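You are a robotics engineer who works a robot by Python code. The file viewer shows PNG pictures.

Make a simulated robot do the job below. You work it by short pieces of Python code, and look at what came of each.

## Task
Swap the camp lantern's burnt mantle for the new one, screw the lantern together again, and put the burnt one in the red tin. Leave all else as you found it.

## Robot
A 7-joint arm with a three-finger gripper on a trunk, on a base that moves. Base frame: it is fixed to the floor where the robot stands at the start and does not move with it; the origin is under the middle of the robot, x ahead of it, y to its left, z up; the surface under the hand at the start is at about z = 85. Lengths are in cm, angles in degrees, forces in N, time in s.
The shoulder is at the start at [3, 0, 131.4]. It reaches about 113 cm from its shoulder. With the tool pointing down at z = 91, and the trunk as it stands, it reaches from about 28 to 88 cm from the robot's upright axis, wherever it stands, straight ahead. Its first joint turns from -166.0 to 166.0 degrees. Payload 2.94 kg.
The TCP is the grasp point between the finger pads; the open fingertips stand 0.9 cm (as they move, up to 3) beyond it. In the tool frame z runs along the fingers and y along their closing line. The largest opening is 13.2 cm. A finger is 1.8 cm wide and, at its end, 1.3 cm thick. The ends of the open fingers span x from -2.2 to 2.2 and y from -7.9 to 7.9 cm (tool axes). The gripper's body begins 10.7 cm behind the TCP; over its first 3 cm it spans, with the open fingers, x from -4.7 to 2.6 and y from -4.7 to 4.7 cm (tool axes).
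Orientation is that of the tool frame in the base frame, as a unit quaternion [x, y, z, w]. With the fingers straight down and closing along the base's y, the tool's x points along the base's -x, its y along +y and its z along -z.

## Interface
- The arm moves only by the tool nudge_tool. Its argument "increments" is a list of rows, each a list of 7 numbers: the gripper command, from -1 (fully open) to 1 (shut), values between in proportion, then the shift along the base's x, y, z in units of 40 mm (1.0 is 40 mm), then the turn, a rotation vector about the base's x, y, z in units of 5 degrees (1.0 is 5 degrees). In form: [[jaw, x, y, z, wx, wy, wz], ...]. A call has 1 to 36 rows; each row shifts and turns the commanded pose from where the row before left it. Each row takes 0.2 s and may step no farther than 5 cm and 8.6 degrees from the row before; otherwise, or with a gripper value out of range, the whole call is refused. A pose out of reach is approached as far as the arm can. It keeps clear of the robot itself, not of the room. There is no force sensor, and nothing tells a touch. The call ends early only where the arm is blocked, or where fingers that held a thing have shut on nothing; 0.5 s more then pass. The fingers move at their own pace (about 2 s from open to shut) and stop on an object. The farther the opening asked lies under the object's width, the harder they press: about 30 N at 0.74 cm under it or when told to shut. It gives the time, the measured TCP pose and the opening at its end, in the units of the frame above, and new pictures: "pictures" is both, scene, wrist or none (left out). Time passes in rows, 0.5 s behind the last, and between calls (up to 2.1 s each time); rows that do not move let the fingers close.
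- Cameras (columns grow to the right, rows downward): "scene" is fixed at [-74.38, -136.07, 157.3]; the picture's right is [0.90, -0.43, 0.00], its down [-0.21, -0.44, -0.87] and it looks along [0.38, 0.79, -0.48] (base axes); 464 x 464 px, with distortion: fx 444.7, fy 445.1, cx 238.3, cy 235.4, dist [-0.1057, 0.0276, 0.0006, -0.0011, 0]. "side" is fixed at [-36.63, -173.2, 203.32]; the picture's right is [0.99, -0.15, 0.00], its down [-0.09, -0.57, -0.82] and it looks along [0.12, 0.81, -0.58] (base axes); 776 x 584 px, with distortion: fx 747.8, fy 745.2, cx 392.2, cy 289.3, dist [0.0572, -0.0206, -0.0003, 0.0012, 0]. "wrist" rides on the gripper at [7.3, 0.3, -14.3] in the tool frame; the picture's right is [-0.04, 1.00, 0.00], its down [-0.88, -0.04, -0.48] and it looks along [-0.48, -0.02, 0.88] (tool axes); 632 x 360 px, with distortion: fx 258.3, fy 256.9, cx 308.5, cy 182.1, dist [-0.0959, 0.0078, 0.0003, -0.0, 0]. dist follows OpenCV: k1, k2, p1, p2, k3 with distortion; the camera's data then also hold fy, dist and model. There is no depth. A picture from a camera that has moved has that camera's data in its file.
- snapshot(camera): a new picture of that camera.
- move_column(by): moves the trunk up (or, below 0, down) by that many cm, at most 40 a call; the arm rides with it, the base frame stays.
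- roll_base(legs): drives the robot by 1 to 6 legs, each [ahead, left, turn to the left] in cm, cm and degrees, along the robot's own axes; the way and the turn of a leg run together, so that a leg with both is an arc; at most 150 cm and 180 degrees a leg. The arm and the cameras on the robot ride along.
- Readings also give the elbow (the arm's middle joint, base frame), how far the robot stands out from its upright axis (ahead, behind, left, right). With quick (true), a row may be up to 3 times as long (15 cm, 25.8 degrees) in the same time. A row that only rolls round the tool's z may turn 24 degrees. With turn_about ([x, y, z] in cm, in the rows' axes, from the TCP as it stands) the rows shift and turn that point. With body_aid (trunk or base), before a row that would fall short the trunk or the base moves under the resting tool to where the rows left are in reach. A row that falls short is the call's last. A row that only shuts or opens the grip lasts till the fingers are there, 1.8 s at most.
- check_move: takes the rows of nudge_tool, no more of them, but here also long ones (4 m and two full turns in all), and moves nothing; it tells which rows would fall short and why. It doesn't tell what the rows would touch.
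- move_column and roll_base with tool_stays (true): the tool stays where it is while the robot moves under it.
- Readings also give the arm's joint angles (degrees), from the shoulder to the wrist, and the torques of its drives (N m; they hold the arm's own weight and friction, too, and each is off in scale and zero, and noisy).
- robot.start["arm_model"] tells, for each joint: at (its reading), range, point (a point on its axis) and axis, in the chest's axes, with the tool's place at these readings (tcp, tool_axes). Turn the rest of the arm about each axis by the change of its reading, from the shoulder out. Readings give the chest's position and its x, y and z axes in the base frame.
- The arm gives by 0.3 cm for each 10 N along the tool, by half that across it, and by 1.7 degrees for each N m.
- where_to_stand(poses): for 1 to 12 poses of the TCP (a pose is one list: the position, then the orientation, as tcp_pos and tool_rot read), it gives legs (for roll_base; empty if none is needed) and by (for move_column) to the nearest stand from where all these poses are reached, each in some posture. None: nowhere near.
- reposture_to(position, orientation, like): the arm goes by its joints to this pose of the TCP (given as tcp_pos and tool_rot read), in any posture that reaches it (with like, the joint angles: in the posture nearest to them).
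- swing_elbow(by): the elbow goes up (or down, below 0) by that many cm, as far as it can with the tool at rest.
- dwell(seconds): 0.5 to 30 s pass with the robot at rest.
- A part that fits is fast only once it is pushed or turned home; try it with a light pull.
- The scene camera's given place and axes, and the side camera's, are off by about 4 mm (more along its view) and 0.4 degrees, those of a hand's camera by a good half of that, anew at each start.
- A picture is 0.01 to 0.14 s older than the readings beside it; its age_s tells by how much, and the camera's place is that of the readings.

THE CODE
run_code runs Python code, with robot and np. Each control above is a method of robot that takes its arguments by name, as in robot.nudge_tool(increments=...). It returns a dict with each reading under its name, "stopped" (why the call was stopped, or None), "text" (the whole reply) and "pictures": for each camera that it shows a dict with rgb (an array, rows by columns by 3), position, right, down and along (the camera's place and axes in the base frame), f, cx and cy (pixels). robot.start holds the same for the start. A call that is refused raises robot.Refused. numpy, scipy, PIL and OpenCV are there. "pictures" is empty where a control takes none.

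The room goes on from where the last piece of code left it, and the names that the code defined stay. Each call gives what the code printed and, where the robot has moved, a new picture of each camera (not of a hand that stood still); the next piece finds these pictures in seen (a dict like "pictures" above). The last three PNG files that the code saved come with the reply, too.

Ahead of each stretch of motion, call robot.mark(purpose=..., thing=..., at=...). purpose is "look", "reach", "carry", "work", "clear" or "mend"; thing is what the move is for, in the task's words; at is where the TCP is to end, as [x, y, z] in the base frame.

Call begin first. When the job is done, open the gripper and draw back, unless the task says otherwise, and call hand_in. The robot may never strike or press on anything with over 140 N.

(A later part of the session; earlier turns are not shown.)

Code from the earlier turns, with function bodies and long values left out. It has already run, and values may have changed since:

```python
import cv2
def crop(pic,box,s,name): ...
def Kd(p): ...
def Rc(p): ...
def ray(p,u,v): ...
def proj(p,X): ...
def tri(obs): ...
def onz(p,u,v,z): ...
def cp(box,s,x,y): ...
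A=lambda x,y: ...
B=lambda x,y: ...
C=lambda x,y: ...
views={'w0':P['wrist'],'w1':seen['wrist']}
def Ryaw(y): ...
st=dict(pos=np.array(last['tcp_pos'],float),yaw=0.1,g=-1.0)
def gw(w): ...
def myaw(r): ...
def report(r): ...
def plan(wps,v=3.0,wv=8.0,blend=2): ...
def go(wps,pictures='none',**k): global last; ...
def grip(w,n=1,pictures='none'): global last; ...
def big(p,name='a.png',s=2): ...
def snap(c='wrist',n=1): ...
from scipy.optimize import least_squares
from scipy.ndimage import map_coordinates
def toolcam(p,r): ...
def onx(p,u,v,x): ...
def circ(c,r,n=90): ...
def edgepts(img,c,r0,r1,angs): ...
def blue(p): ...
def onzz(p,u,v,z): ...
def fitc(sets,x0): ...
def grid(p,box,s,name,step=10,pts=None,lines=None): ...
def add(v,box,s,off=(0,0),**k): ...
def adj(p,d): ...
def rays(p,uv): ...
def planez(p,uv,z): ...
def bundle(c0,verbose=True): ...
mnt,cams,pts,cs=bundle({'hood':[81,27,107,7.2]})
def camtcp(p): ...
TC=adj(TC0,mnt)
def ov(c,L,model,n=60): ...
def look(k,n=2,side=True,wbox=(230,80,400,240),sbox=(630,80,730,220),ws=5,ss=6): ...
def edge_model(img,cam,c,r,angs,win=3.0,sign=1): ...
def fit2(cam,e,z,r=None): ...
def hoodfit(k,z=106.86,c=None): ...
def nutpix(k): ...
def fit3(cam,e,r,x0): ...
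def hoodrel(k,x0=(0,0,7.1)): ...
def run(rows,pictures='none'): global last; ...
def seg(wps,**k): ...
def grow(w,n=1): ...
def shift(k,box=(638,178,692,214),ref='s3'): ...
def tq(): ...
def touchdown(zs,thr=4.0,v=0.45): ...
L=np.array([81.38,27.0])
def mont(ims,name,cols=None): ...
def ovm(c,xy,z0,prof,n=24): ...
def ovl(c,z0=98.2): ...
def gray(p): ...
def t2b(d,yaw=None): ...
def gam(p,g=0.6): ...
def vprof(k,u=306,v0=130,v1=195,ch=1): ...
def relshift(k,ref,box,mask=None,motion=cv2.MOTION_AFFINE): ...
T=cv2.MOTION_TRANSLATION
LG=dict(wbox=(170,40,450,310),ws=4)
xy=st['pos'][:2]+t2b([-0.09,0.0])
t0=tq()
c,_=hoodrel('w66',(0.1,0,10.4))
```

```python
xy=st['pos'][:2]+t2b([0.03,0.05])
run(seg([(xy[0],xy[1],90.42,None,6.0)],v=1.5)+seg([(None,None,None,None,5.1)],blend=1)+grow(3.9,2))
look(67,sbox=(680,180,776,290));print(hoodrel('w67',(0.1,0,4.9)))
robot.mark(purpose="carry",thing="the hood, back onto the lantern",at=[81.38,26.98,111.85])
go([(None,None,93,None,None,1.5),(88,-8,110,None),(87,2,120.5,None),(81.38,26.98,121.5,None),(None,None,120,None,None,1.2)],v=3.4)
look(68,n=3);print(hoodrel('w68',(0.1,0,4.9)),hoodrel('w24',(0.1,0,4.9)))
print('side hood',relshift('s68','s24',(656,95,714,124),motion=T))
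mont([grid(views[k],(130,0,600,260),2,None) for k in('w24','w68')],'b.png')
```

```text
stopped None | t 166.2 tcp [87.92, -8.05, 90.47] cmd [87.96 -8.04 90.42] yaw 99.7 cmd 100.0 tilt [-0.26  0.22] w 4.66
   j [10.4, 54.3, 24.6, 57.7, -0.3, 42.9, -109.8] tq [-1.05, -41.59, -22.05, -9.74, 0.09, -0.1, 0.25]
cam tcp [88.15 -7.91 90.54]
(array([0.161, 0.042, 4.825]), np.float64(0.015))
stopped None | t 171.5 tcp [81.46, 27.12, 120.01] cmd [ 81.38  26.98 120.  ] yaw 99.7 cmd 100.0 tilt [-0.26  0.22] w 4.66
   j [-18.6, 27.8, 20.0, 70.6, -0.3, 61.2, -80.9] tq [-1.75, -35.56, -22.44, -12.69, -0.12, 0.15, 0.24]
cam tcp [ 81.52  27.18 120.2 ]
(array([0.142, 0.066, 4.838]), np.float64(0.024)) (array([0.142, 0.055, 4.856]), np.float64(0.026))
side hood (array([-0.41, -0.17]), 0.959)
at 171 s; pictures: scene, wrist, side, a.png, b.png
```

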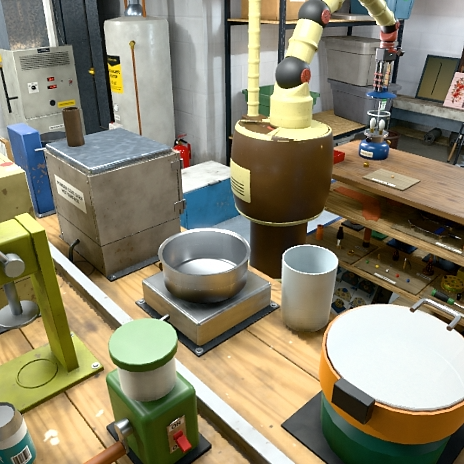

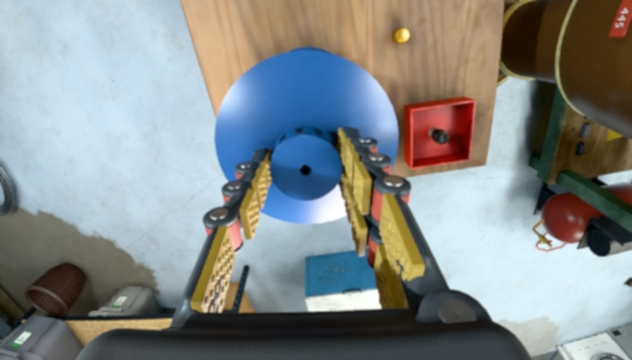

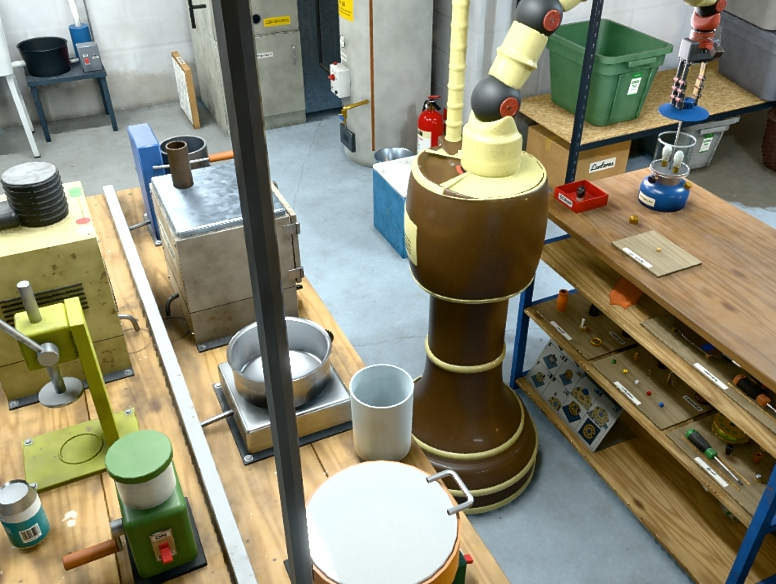

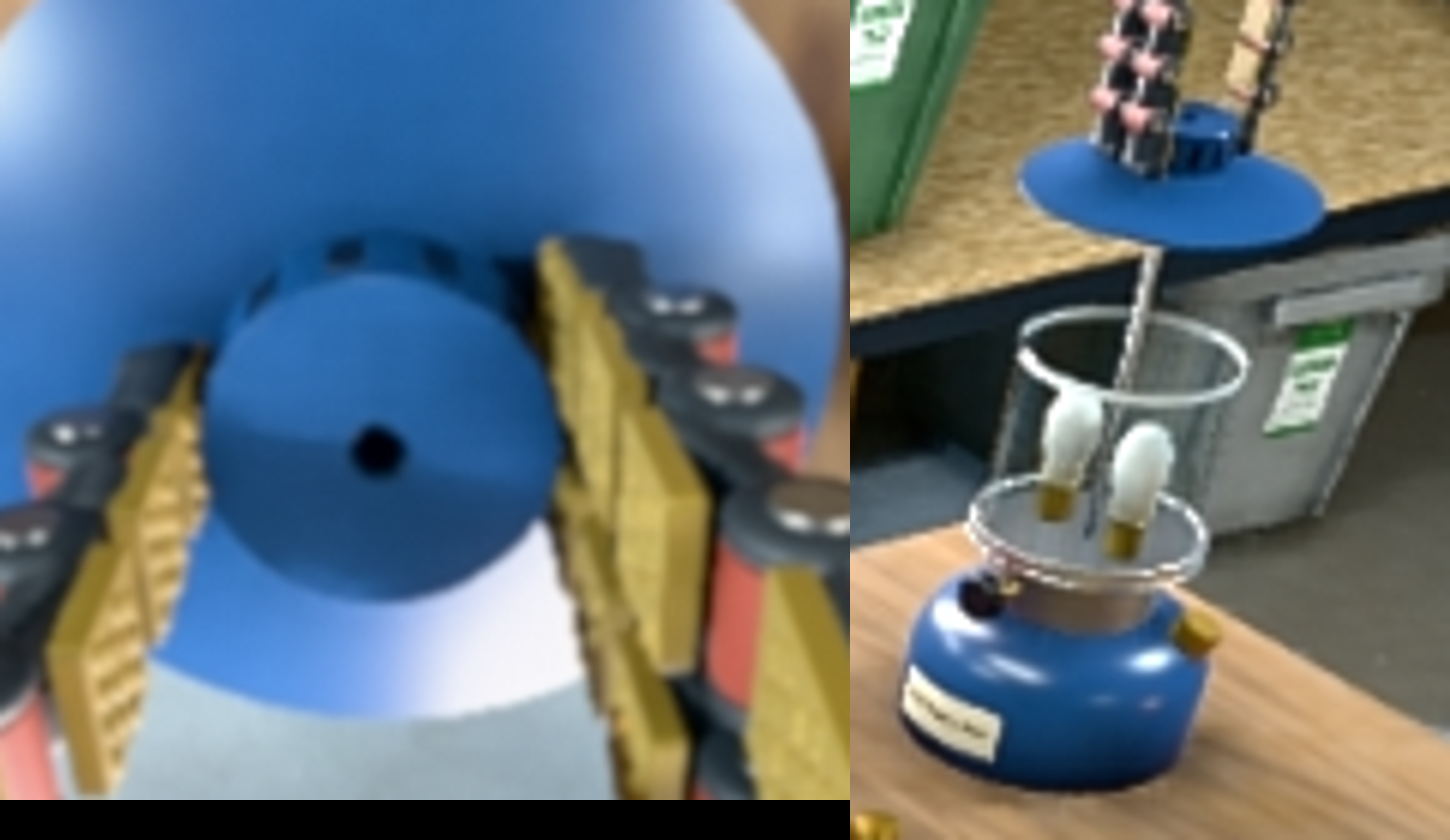

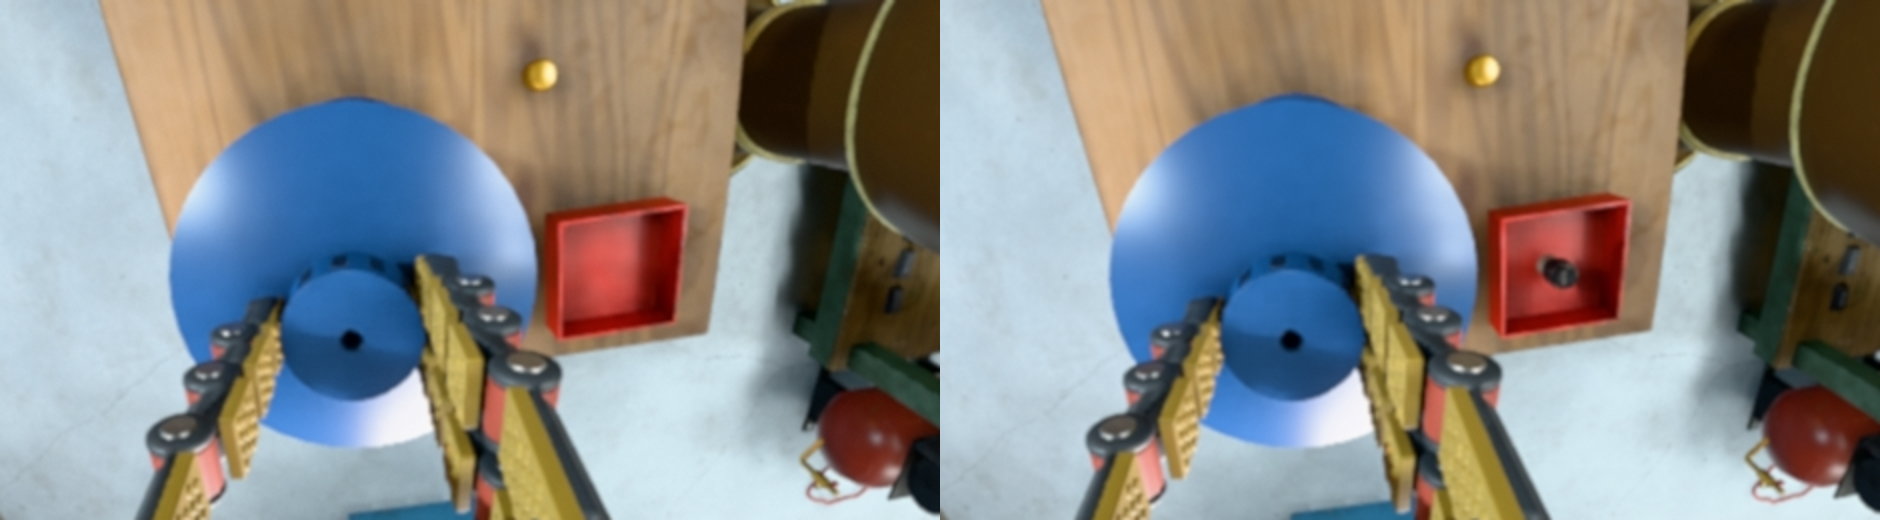

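```python
from scipy.ndimage import gaussian_filter
def bandp(p):
    g=np.log(gray(p)+15);return gaussian_filter(g,0.9)-gaussian_filter(g,4)
handmask=np.zeros((360,632),np.uint8)
cv2.fillPoly(handmask,[np.array([(60,360),(90,318),(160,312),(195,200),(245,135),(375,115),(420,170),(465,285),(545,330),(545,360)])],1)
cv2.ellipse(handmask,(307,135),(103,99),0,0,360,1,-1)
tabpoly=np.array([(40.7,37.3),(72.6,-67),(124.5,-51),(92.5,53.3)],np.float32)
def relpose(k,ref,pt=(0.15,0.05,1.3),mask=handmask):
    cr=cams[ref];uv=np.stack(np.meshgrid(np.arange(8,624,1),np.arange(8,352,1)),-1).reshape(-1,2);uv=uv[mask[uv[:,1],uv[:,0]]==0]
    X=planez(cr,uv,85.0);d=np.array([cv2.pointPolygonTest(tabpoly,(float(a),float(b)),True) for a,b in X[:,:2]])
    Xt=planez(cr,uv,88.55);tin=(np.linalg.norm(X[:,:2]-(55.5,31.3),axis=1)<9.5)|(np.linalg.norm(Xt[:,:2]-(55.5,31.3),axis=1)<9.5)
    ok=(d>-1.2)&~tin&(np.linalg.norm(X[:,:2]-(66.7,15.4),axis=1)>4.5)&(np.linalg.norm(X[:,:2]-L,axis=1)>10)
    F=planez(cr,uv,0.0);okf=(d<-4)&(F[:,0]>95)&(F[:,1]<95)&(F[:,1]>25)&(F[:,0]<230)
    Xs=np.r_[X[ok],F[okf]];u=np.r_[uv[ok],uv[okf]]
    q=proj(cams[k],Xs).round().astype(int);g=(q[:,0]>6)&(q[:,0]<626)&(q[:,1]>6)&(q[:,1]<354);g[g]&=mask[q[g,1],q[g,0]]==0;Xs=Xs[g];u=u[g]
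    I0=bandp(views[ref])[u[:,1],u[:,0]];I1=bandp(views[k]);K,dd=Kd(cr)
    def pj(c):
        Y=(Xs-c['position'])@Rc(c).T;x=Y[:,0]/Y[:,2];y=Y[:,1]/Y[:,2];r2=x*x+y*y;s=1+dd[0]*r2+dd[1]*r2*r2
        return K[0,0]*(x*s+2*dd[2]*x*y)+K[0,2],K[1,1]*(y*s+dd[2]*(r2+2*y*y))+K[1,2]
    def f(x):
        a,b=pj(adj(cams[k],x));return map_coordinates(I1,[b,a],order=1,mode='nearest')-I0
    def J(x): return np.stack([(f(x+0.03*e)-f(x-0.03*e))/0.06 for e in np.eye(6)],1)
    s=least_squares(f,np.zeros(6),J,loss='soft_l1',f_scale=0.01)
    pc=Rc(TC)@(np.array(pt)-TC['position']);w=lambda c:np.array(c['position'])+Rc(c).T@pc
    c=adj(cams[k],s.x);print(k,'vs',ref,'n',len(u),'rms %.4f/%.4f'%(s.fun.std(),I0.std()),'adj',s.x.round(2),'offset',(w(c)-w(cr)).round(3),'by readings',(w(cams[k])-w(cr)).round(2))
    return w(c)-w(cr)
for k in('w21','w22','w24','w68'):relpose(k,'w23')
relpose('w68','w24')
```

```text
w21 vs w23 n 40555 rms 0.0067/0.0447 adj [-0.01 -0.08 -0.1  -0.04 -0.05 -0.06] offset [-0.055 -0.056 -1.734] by readings [-0.06  0.07 -1.78]
w22 vs w23 n 40853 rms 0.0061/0.0447 adj [ 0.11  0.01  0.05 -0.12  0.03  0.12] offset [-0.041 -0.023 -1.548] by readings [ 0.06 -0.01 -1.5 ]
w24 vs w23 n 39373 rms 0.0301/0.0453 adj [ 0.05  0.12  0.12 -0.17 -0.01  0.1 ] offset [ 0.02  -0.018  6.703] by readings [ 0.09 -0.12  6.78]
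w68 vs w23 n 39633 rms 0.0293/0.0451 adj [ 0.14  0.08  0.14 -0.12 -0.1   0.02] offset [-6.000e-03  2.030e-01  6.678e+00] by readings [0.17 0.12 6.78]
w68 vs w24 n 36541 rms 0.0066/0.0406 adj [ 0.05 -0.17 -0.05  0.14 -0.1  -0.1 ] offset [ 0.019  0.099 -0.017] by readings [ 0.08  0.25 -0.  ]
at 171 s; pictures: none, as the robot has not moved
```

```python
t0=tq()
go([(81.36,26.81,118.3,None),(None,None,116.7,None,None,0.5)],v=0.9);print(tq()-t0)
look(69,n=2);relpose('w69','w23')
```

```text
stopped None | t 173.0 tcp [81.34, 26.77, 117.02] cmd [ 81.36  26.81 116.7 ] yaw 99.7 cmd 100.0 tilt [-0.18  0.15] w 4.66
   j [-18.3, 28.7, 21.5, 71.4, -0.2, 58.1, -81.2] tq [-0.7, -31.34, -19.03, -10.43, -0.13, -0.22, 0.16]
9.889999999999993
cam tcp [ 81.32  26.89 117.2 ]
w69 vs w23 n 40041 rms 0.0212/0.0450 adj [ 0.1   0.12  0.11 -0.23 -0.04  0.03] offset [-0.16  -0.077  3.708] by readings [-0.03 -0.16  3.77]
at 173 s; pictures: scene, wrist, side, a.png
```

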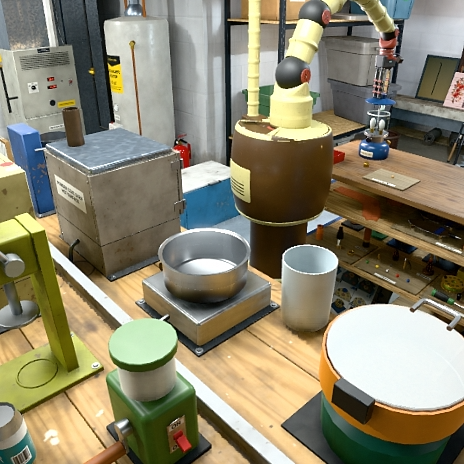

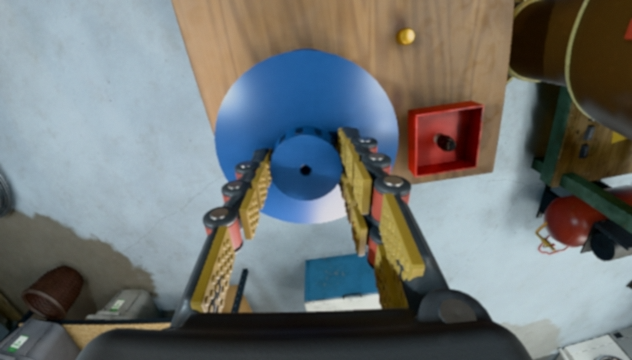

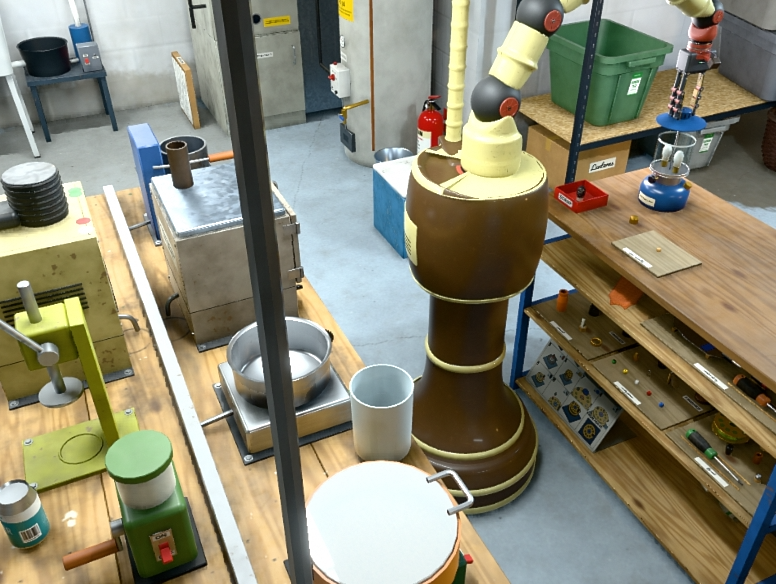

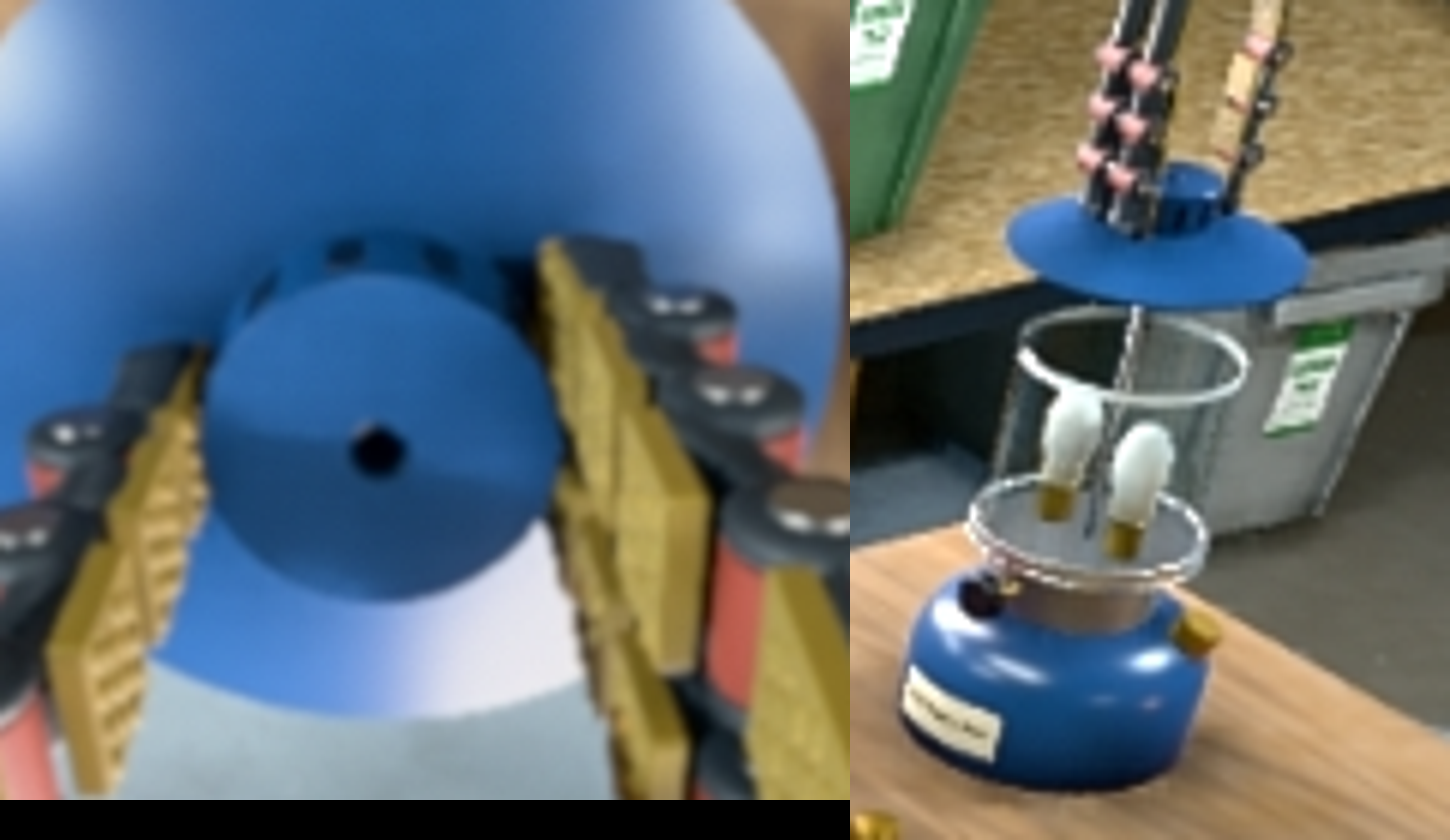

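```python
PT=(0.15,0.05,5.0)
print(relpose('w21','w23',PT),relpose('w69','w23',PT),shift('s69'))
go([(None,None,117.2,None),(81.48,26.86,117.3,None)],v=0.3,blend=1);print(tq()-t0)
look(70,n=3);relpose('w70','w23',PT);relpose('w70','w69',PT)
```

```text
w21 vs w23 n 40555 rms 0.0067/0.0447 adj [-0.01 -0.08 -0.1  -0.04 -0.05 -0.06] offset [-0.042 -0.05  -1.734] by readings [-0.04  0.08 -1.78]
w69 vs w23 n 40041 rms 0.0212/0.0450 adj [ 0.1   0.12  0.11 -0.23 -0.04  0.03] offset [-0.135 -0.082  3.709] by readings [-0.01 -0.15  3.78]
[-0.04229235 -0.05013078 -1.73389262] [-0.13473885 -0.0815151   3.70886539] [-0.14  0.06]
stopped None | t 173.9 tcp [81.43, 26.77, 117.37] cmd [ 81.48  26.86 117.3 ] yaw 99.8 cmd 100.0 tilt [-0.04  0.48] w 4.66
   j [-18.4, 28.6, 21.3, 71.3, -0.4, 58.5, -81.0] tq [-1.24, -35.86, -22.92, -12.21, -0.03, 0.07, 0.22]
-0.30000000000001137
cam tcp [ 81.38  26.79 117.43]
w70 vs w23 n 39705 rms 0.0217/0.0451 adj [ 0.07  0.15  0.17 -0.06  0.05  0.07] offset [-0.028 -0.085  3.919] by readings [ 0.04 -0.27  4.01]
w70 vs w69 n 38124 rms 0.0040/0.0429 adj [-0.03  0.04  0.07  0.14  0.09  0.07] offset [0.099 0.009 0.208] by readings [ 0.05 -0.12  0.24]
at 174 s; pictures: scene, wrist, side, a.png
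```

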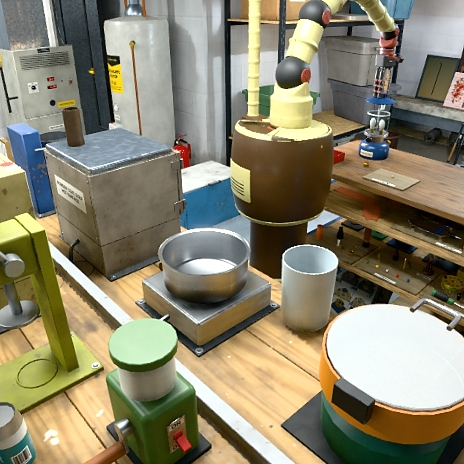

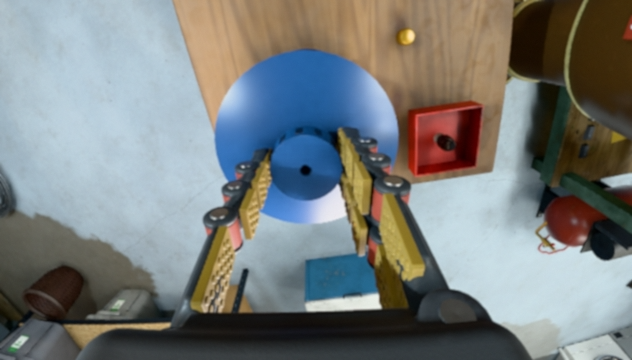

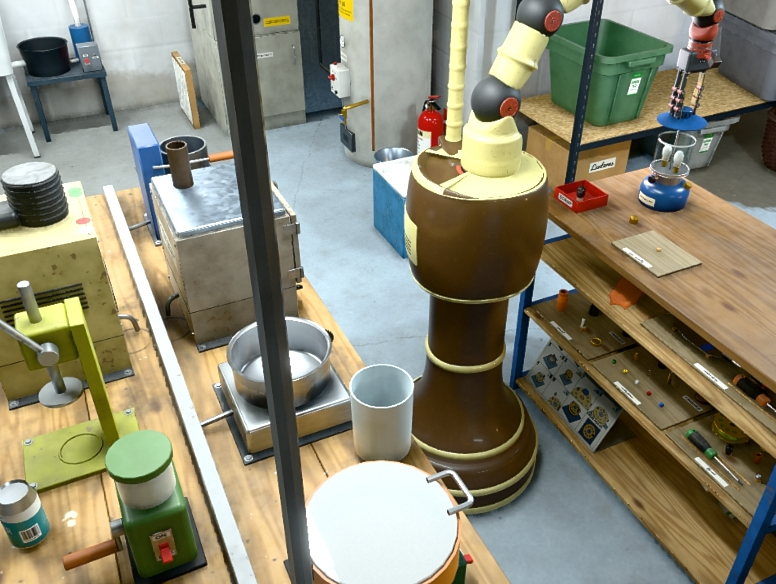

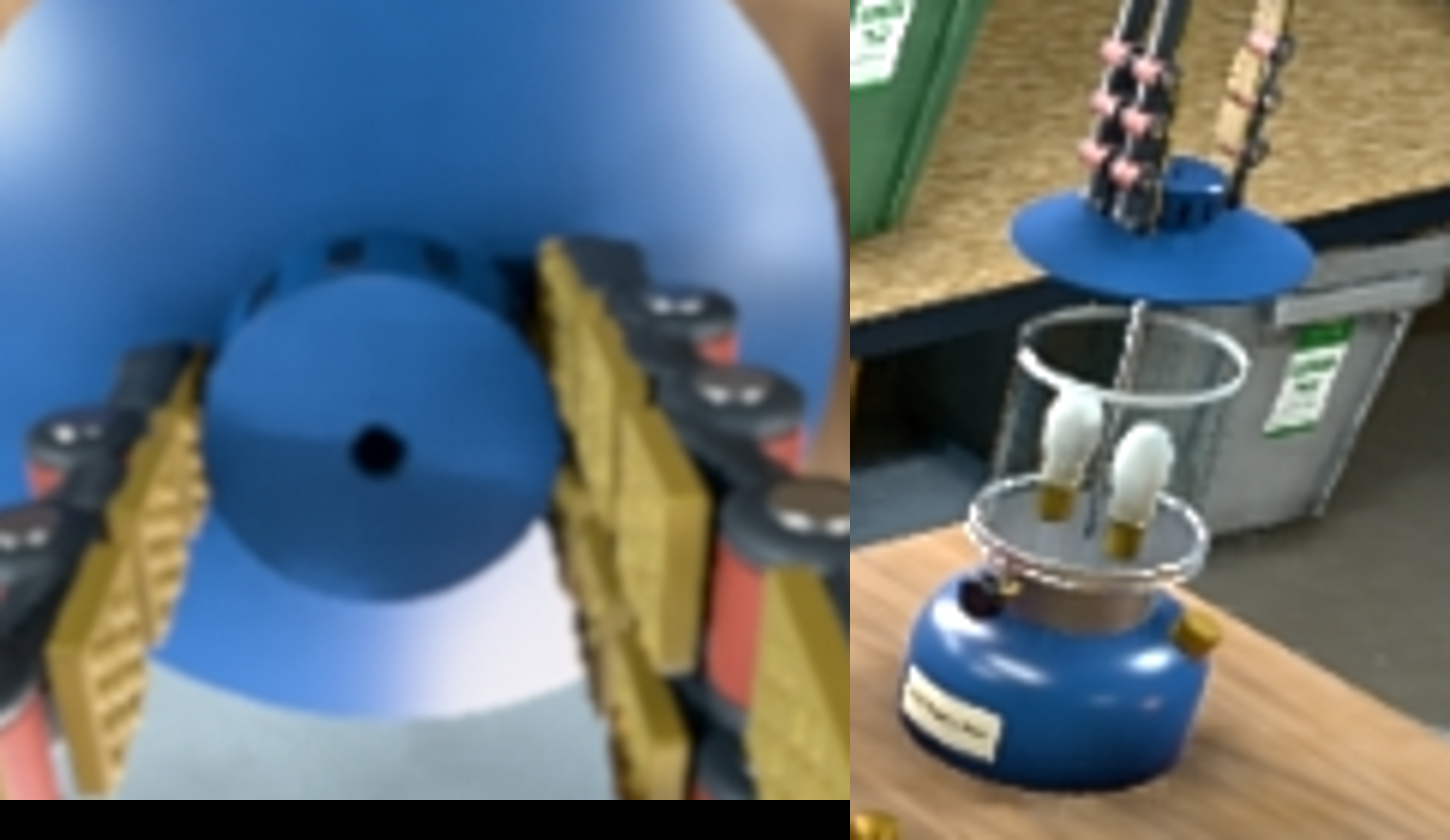

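```python
go([(81.48,26.94,117.2,None),(None,None,116.7,None)],v=0.18,blend=1);print(tq()-t0)
look(71,n=3);relpose('w71','w23',PT);relpose('w71','w69',PT)
```

```text
stopped None | t 175.2 tcp [81.46, 26.89, 116.67] cmd [ 81.48  26.94 116.7 ] yaw 99.7 cmd 100.0 tilt [0.05 0.41] w 4.66
   j [-18.4, 29.2, 21.5, 71.0, -0.3, 58.1, -81.0] tq [-0.18, -36.15, -23.09, -12.85, -0.1, -0.34, 0.08]
-1.3999999999999915
cam tcp [ 81.38  27.03 116.81]
w71 vs w23 n 40162 rms 0.0180/0.0449 adj [ 0.05  0.09  0.1  -0.08  0.03 -0.07] offset [-0.011  0.065  3.331] by readings [ 0.04 -0.03  3.39]
w71 vs w69 n 38337 rms 0.0078/0.0428 adj [-0.06 -0.02 -0.01  0.13  0.06 -0.09] offset [ 0.125  0.152 -0.369] by readings [ 0.05  0.12 -0.39]
at 175 s; pictures: scene, wrist, side, a.png
```

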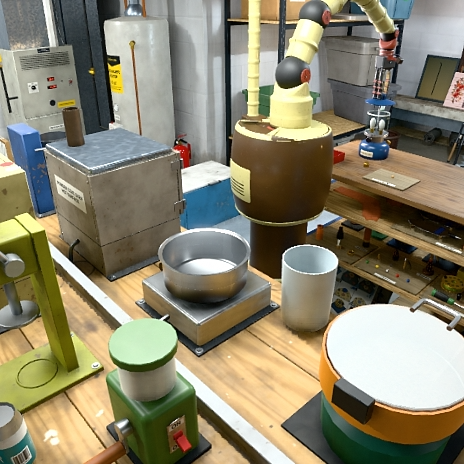

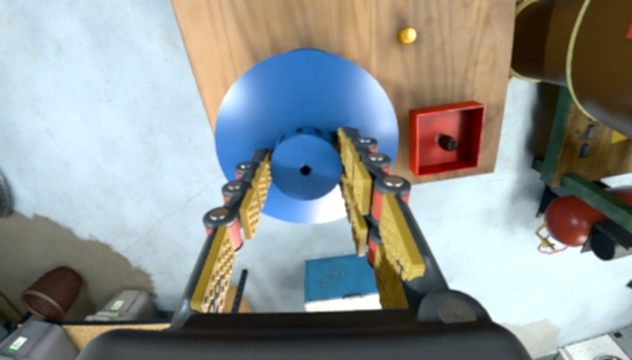

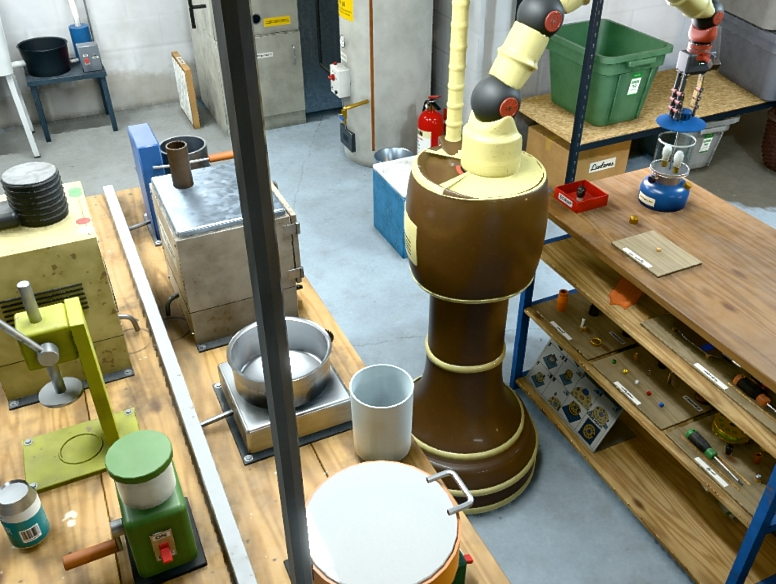

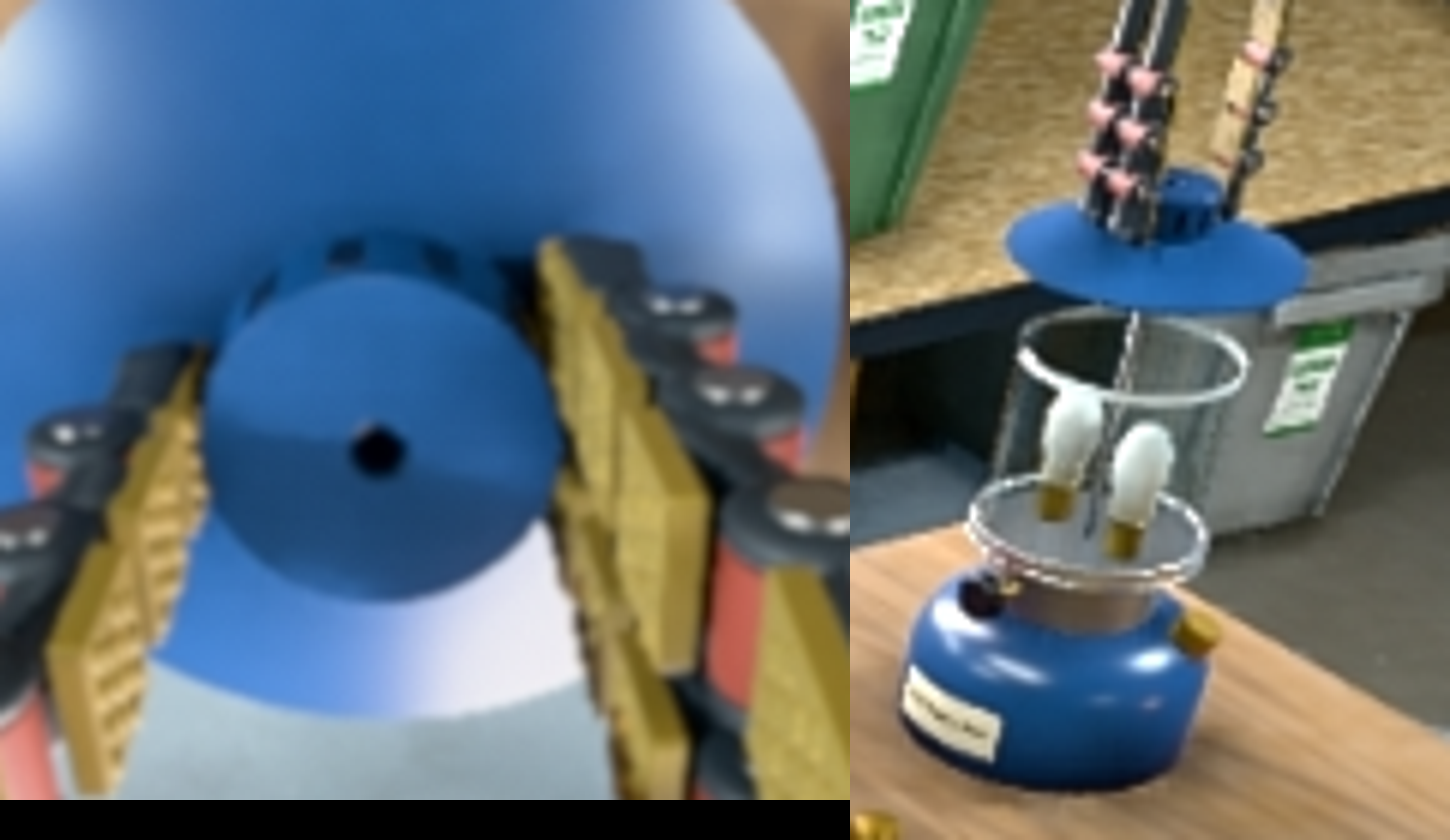

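```python
go([(81.43,26.91,115.9,None),(81.42,26.9,113.3,None)],v=0.45,blend=1);print(tq()-t0)
look(72,n=2);relpose('w72','w23',PT);i1=grid(views['w72'],(250,110,370,220),6,None)
if tq()-t0<5:
    go([(None,None,111.7,None)],v=0.35,blend=1);print(tq()-t0)
    look(73,n=3);relpose('w73','w22',PT);print(hoodrel('w73',(0.1,0,4.9)),relshift('s73','s22',(650,135,706,152),motion=T),shift('s73'))
    mont([i1,grid(views['w73'],(250,110,370,220),6,None)],'b.png')
```

```text
stopped None | t 177.1 tcp [81.25, 26.95, 113.35] cmd [ 81.42  26.9  113.3 ] yaw 99.7 cmd 100.0 tilt [-0.03  0.32] w 4.66
   j [-18.4, 30.4, 23.1, 71.6, -0.3, 54.6, -81.0] tq [-0.78, -35.72, -22.28, -10.69, -0.32, 0.37, 0.12]
2.0
cam tcp [ 81.42  26.96 113.41]
w72 vs w23 n 40845 rms 0.0045/0.0447 adj [ 0.13  0.06  0.05 -0.05 -0.02 -0.05] offset [-0.05  -0.048 -0.037] by readings [ 0.1  -0.09 -0.02]
stopped None | t 178.4 tcp [81.38, 26.9, 111.78] cmd [ 81.42  26.9  111.7 ] yaw 99.7 cmd 100.0 tilt [0.05 0.41] w 4.66
   j [-18.4, 31.6, 23.5, 71.2, -0.2, 53.6, -81.1] tq [-0.71, -36.66, -23.7, -13.11, -0.44, -0.7, 0.1]
-2.780000000000001
cam tcp [ 81.46  26.96 111.95]
w73 vs w22 n 42013 rms 0.0033/0.0455 adj [-0.06  0.07  0.06  0.09 -0.15 -0.11] offset [0.044 0.025 0.017] by readings [ 0.06 -0.09  0.03]
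(array([0.153, 0.052, 4.869]), np.float64(0.021)) (array([ 0.15, -0.18]), 0.974) [-0.12  0.05]
at 178 s; pictures: scene, wrist, side, a.png, b.png
```

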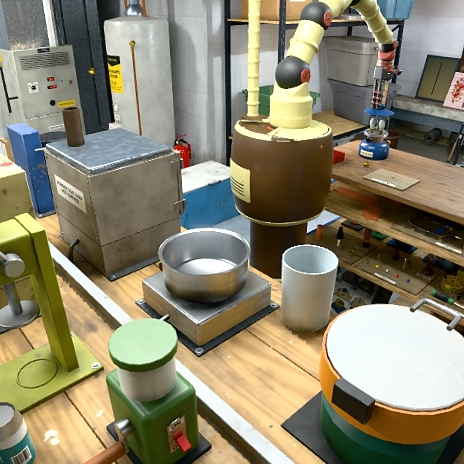

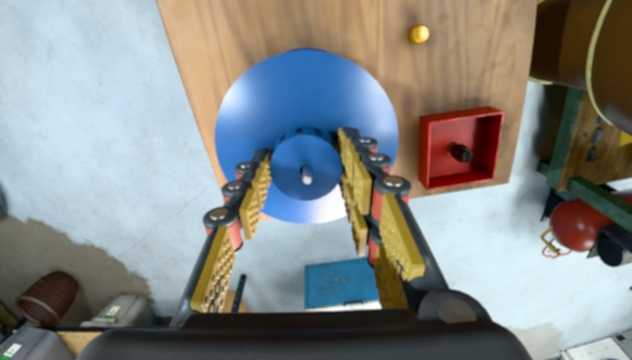

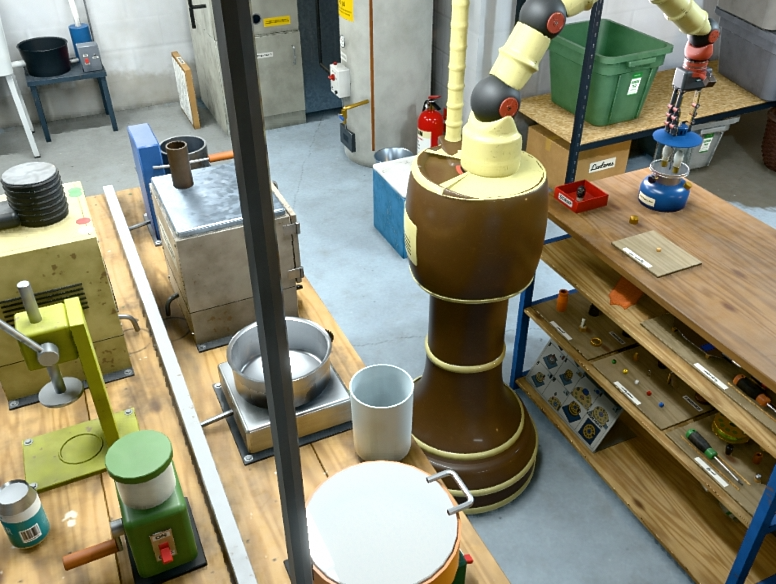

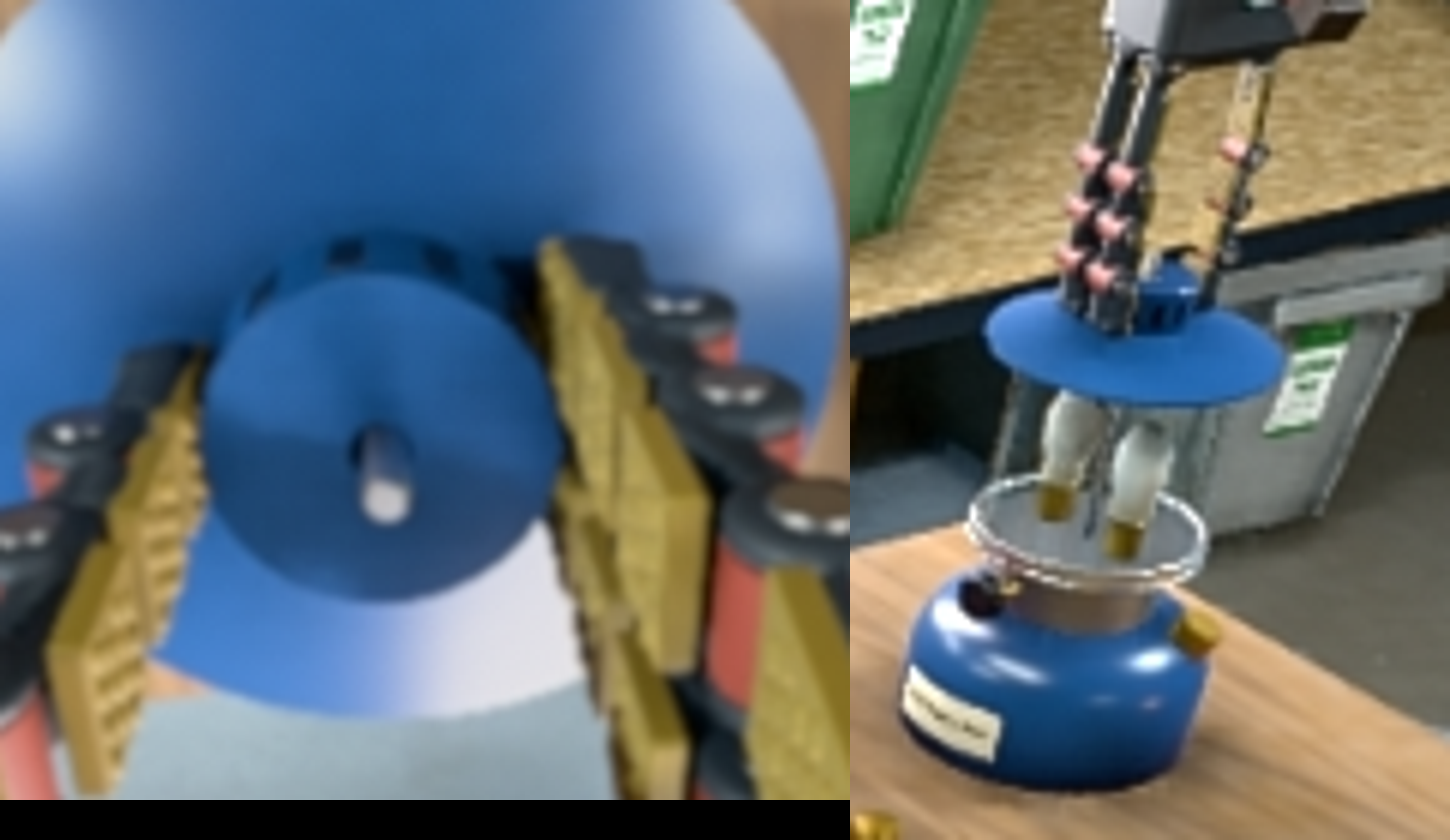

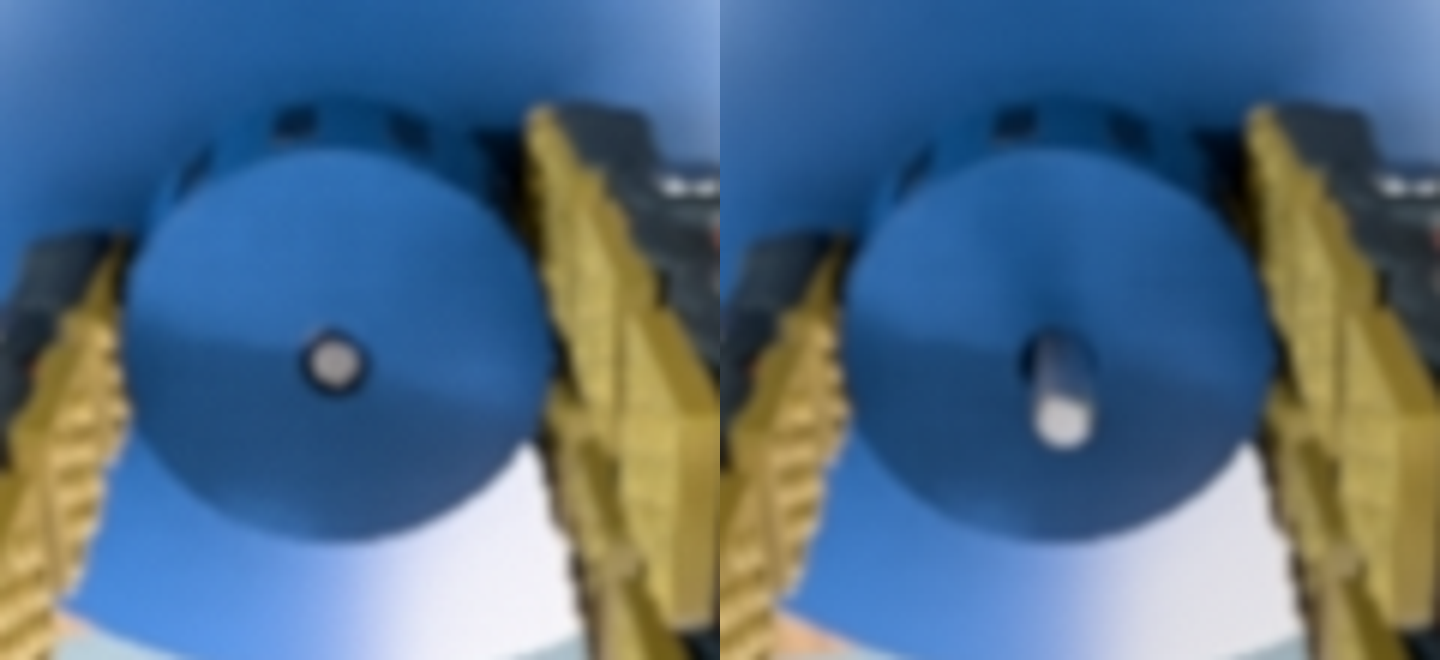

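```python
go([(81.35,26.89,111.48,None)],v=0.25,blend=1);print(tq()-t0)
look(74,n=3);relpose('w74','w22',PT);print(relshift('s74','s22',(650,135,706,152),motion=T))
robot.mark(purpose="clear",thing="the lantern's hood",at=[81.38,26.9,117.5])
run(seg([(81.38,26.9,111.7,None)],blend=1)+grow(6.5)+seg([(None,None,117.5,None)],v=2.2))
look(75,n=3);print(relshift('s75','s16',(650,135,706,152),motion=T));mont([grid(views[k],(640,112,710,190),12,None) for k in('s16','s75')],'b.png')
robot.mark(purpose="reach",thing="the lantern's top nut",at=[67,15.5,88.27])
go([(72,19.5,118,107,5.5),(67.5,16,113,114,5),(67,15.5,103,120,5),(67,15.5,95,120,5)],v=3.5)
look(76,sbox=(600,150,700,260),ss=7);print(relshift('w76','w20',(288,112,326,156),motion=T))
```

```text
stopped None | t 178.8 tcp [81.37, 26.89, 111.77] cmd [ 81.35  26.89 111.48] yaw 99.8 cmd 100.0 tilt [-0.18  0.15] w 4.66
   j [-18.4, 31.5, 23.5, 71.2, -0.2, 53.4, -81.1] tq [-0.94, -33.64, -22.0, -11.17, -0.05, -0.12, 0.05]
3.8799999999999955
cam tcp [ 81.32  27.07 111.85]
w74 vs w22 n 42240 rms 0.0035/0.0454 adj [-0.17 -0.02 -0.07  0.12 -0.09 -0.13] offset [ 0.053  0.022 -0.003] by readings [-0.07  0.02 -0.07]
(array([ 0.12, -0.09]), 0.984)
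stopped None | t 181.1 tcp [81.45, 26.9, 117.54] cmd [ 81.38  26.9  117.5 ] yaw 99.8 cmd 100.0 tilt [-0.1   0.24] w 6.52
   j [-18.4, 28.7, 21.2, 71.0, -0.3, 58.8, -81.1] tq [-1.23, -34.81, -22.2, -11.7, -0.03, 0.2, 0.15]
cam tcp [ 81.4   26.89 117.68]
(array([ 0.13, -0.15]), 0.973)
stopped None | t 184.6 tcp [66.89, 15.43, 94.87] cmd [67.  15.5 95. ] yaw 119.7 cmd 120.0 tilt [-0.26  0.02] w 5.01
   j [-11.4, 23.2, 41.0, 91.9, -0.2, 23.3, -107.9] tq [-1.54, -28.24, -18.14, -6.98, -0.02, 0.2, 0.07]
cam tcp [66.93 15.64 95.05]
(array([-1.14, -0.58]), 0.994)
at 185 s; pictures: scene, wrist, side, b.png, a.png
```

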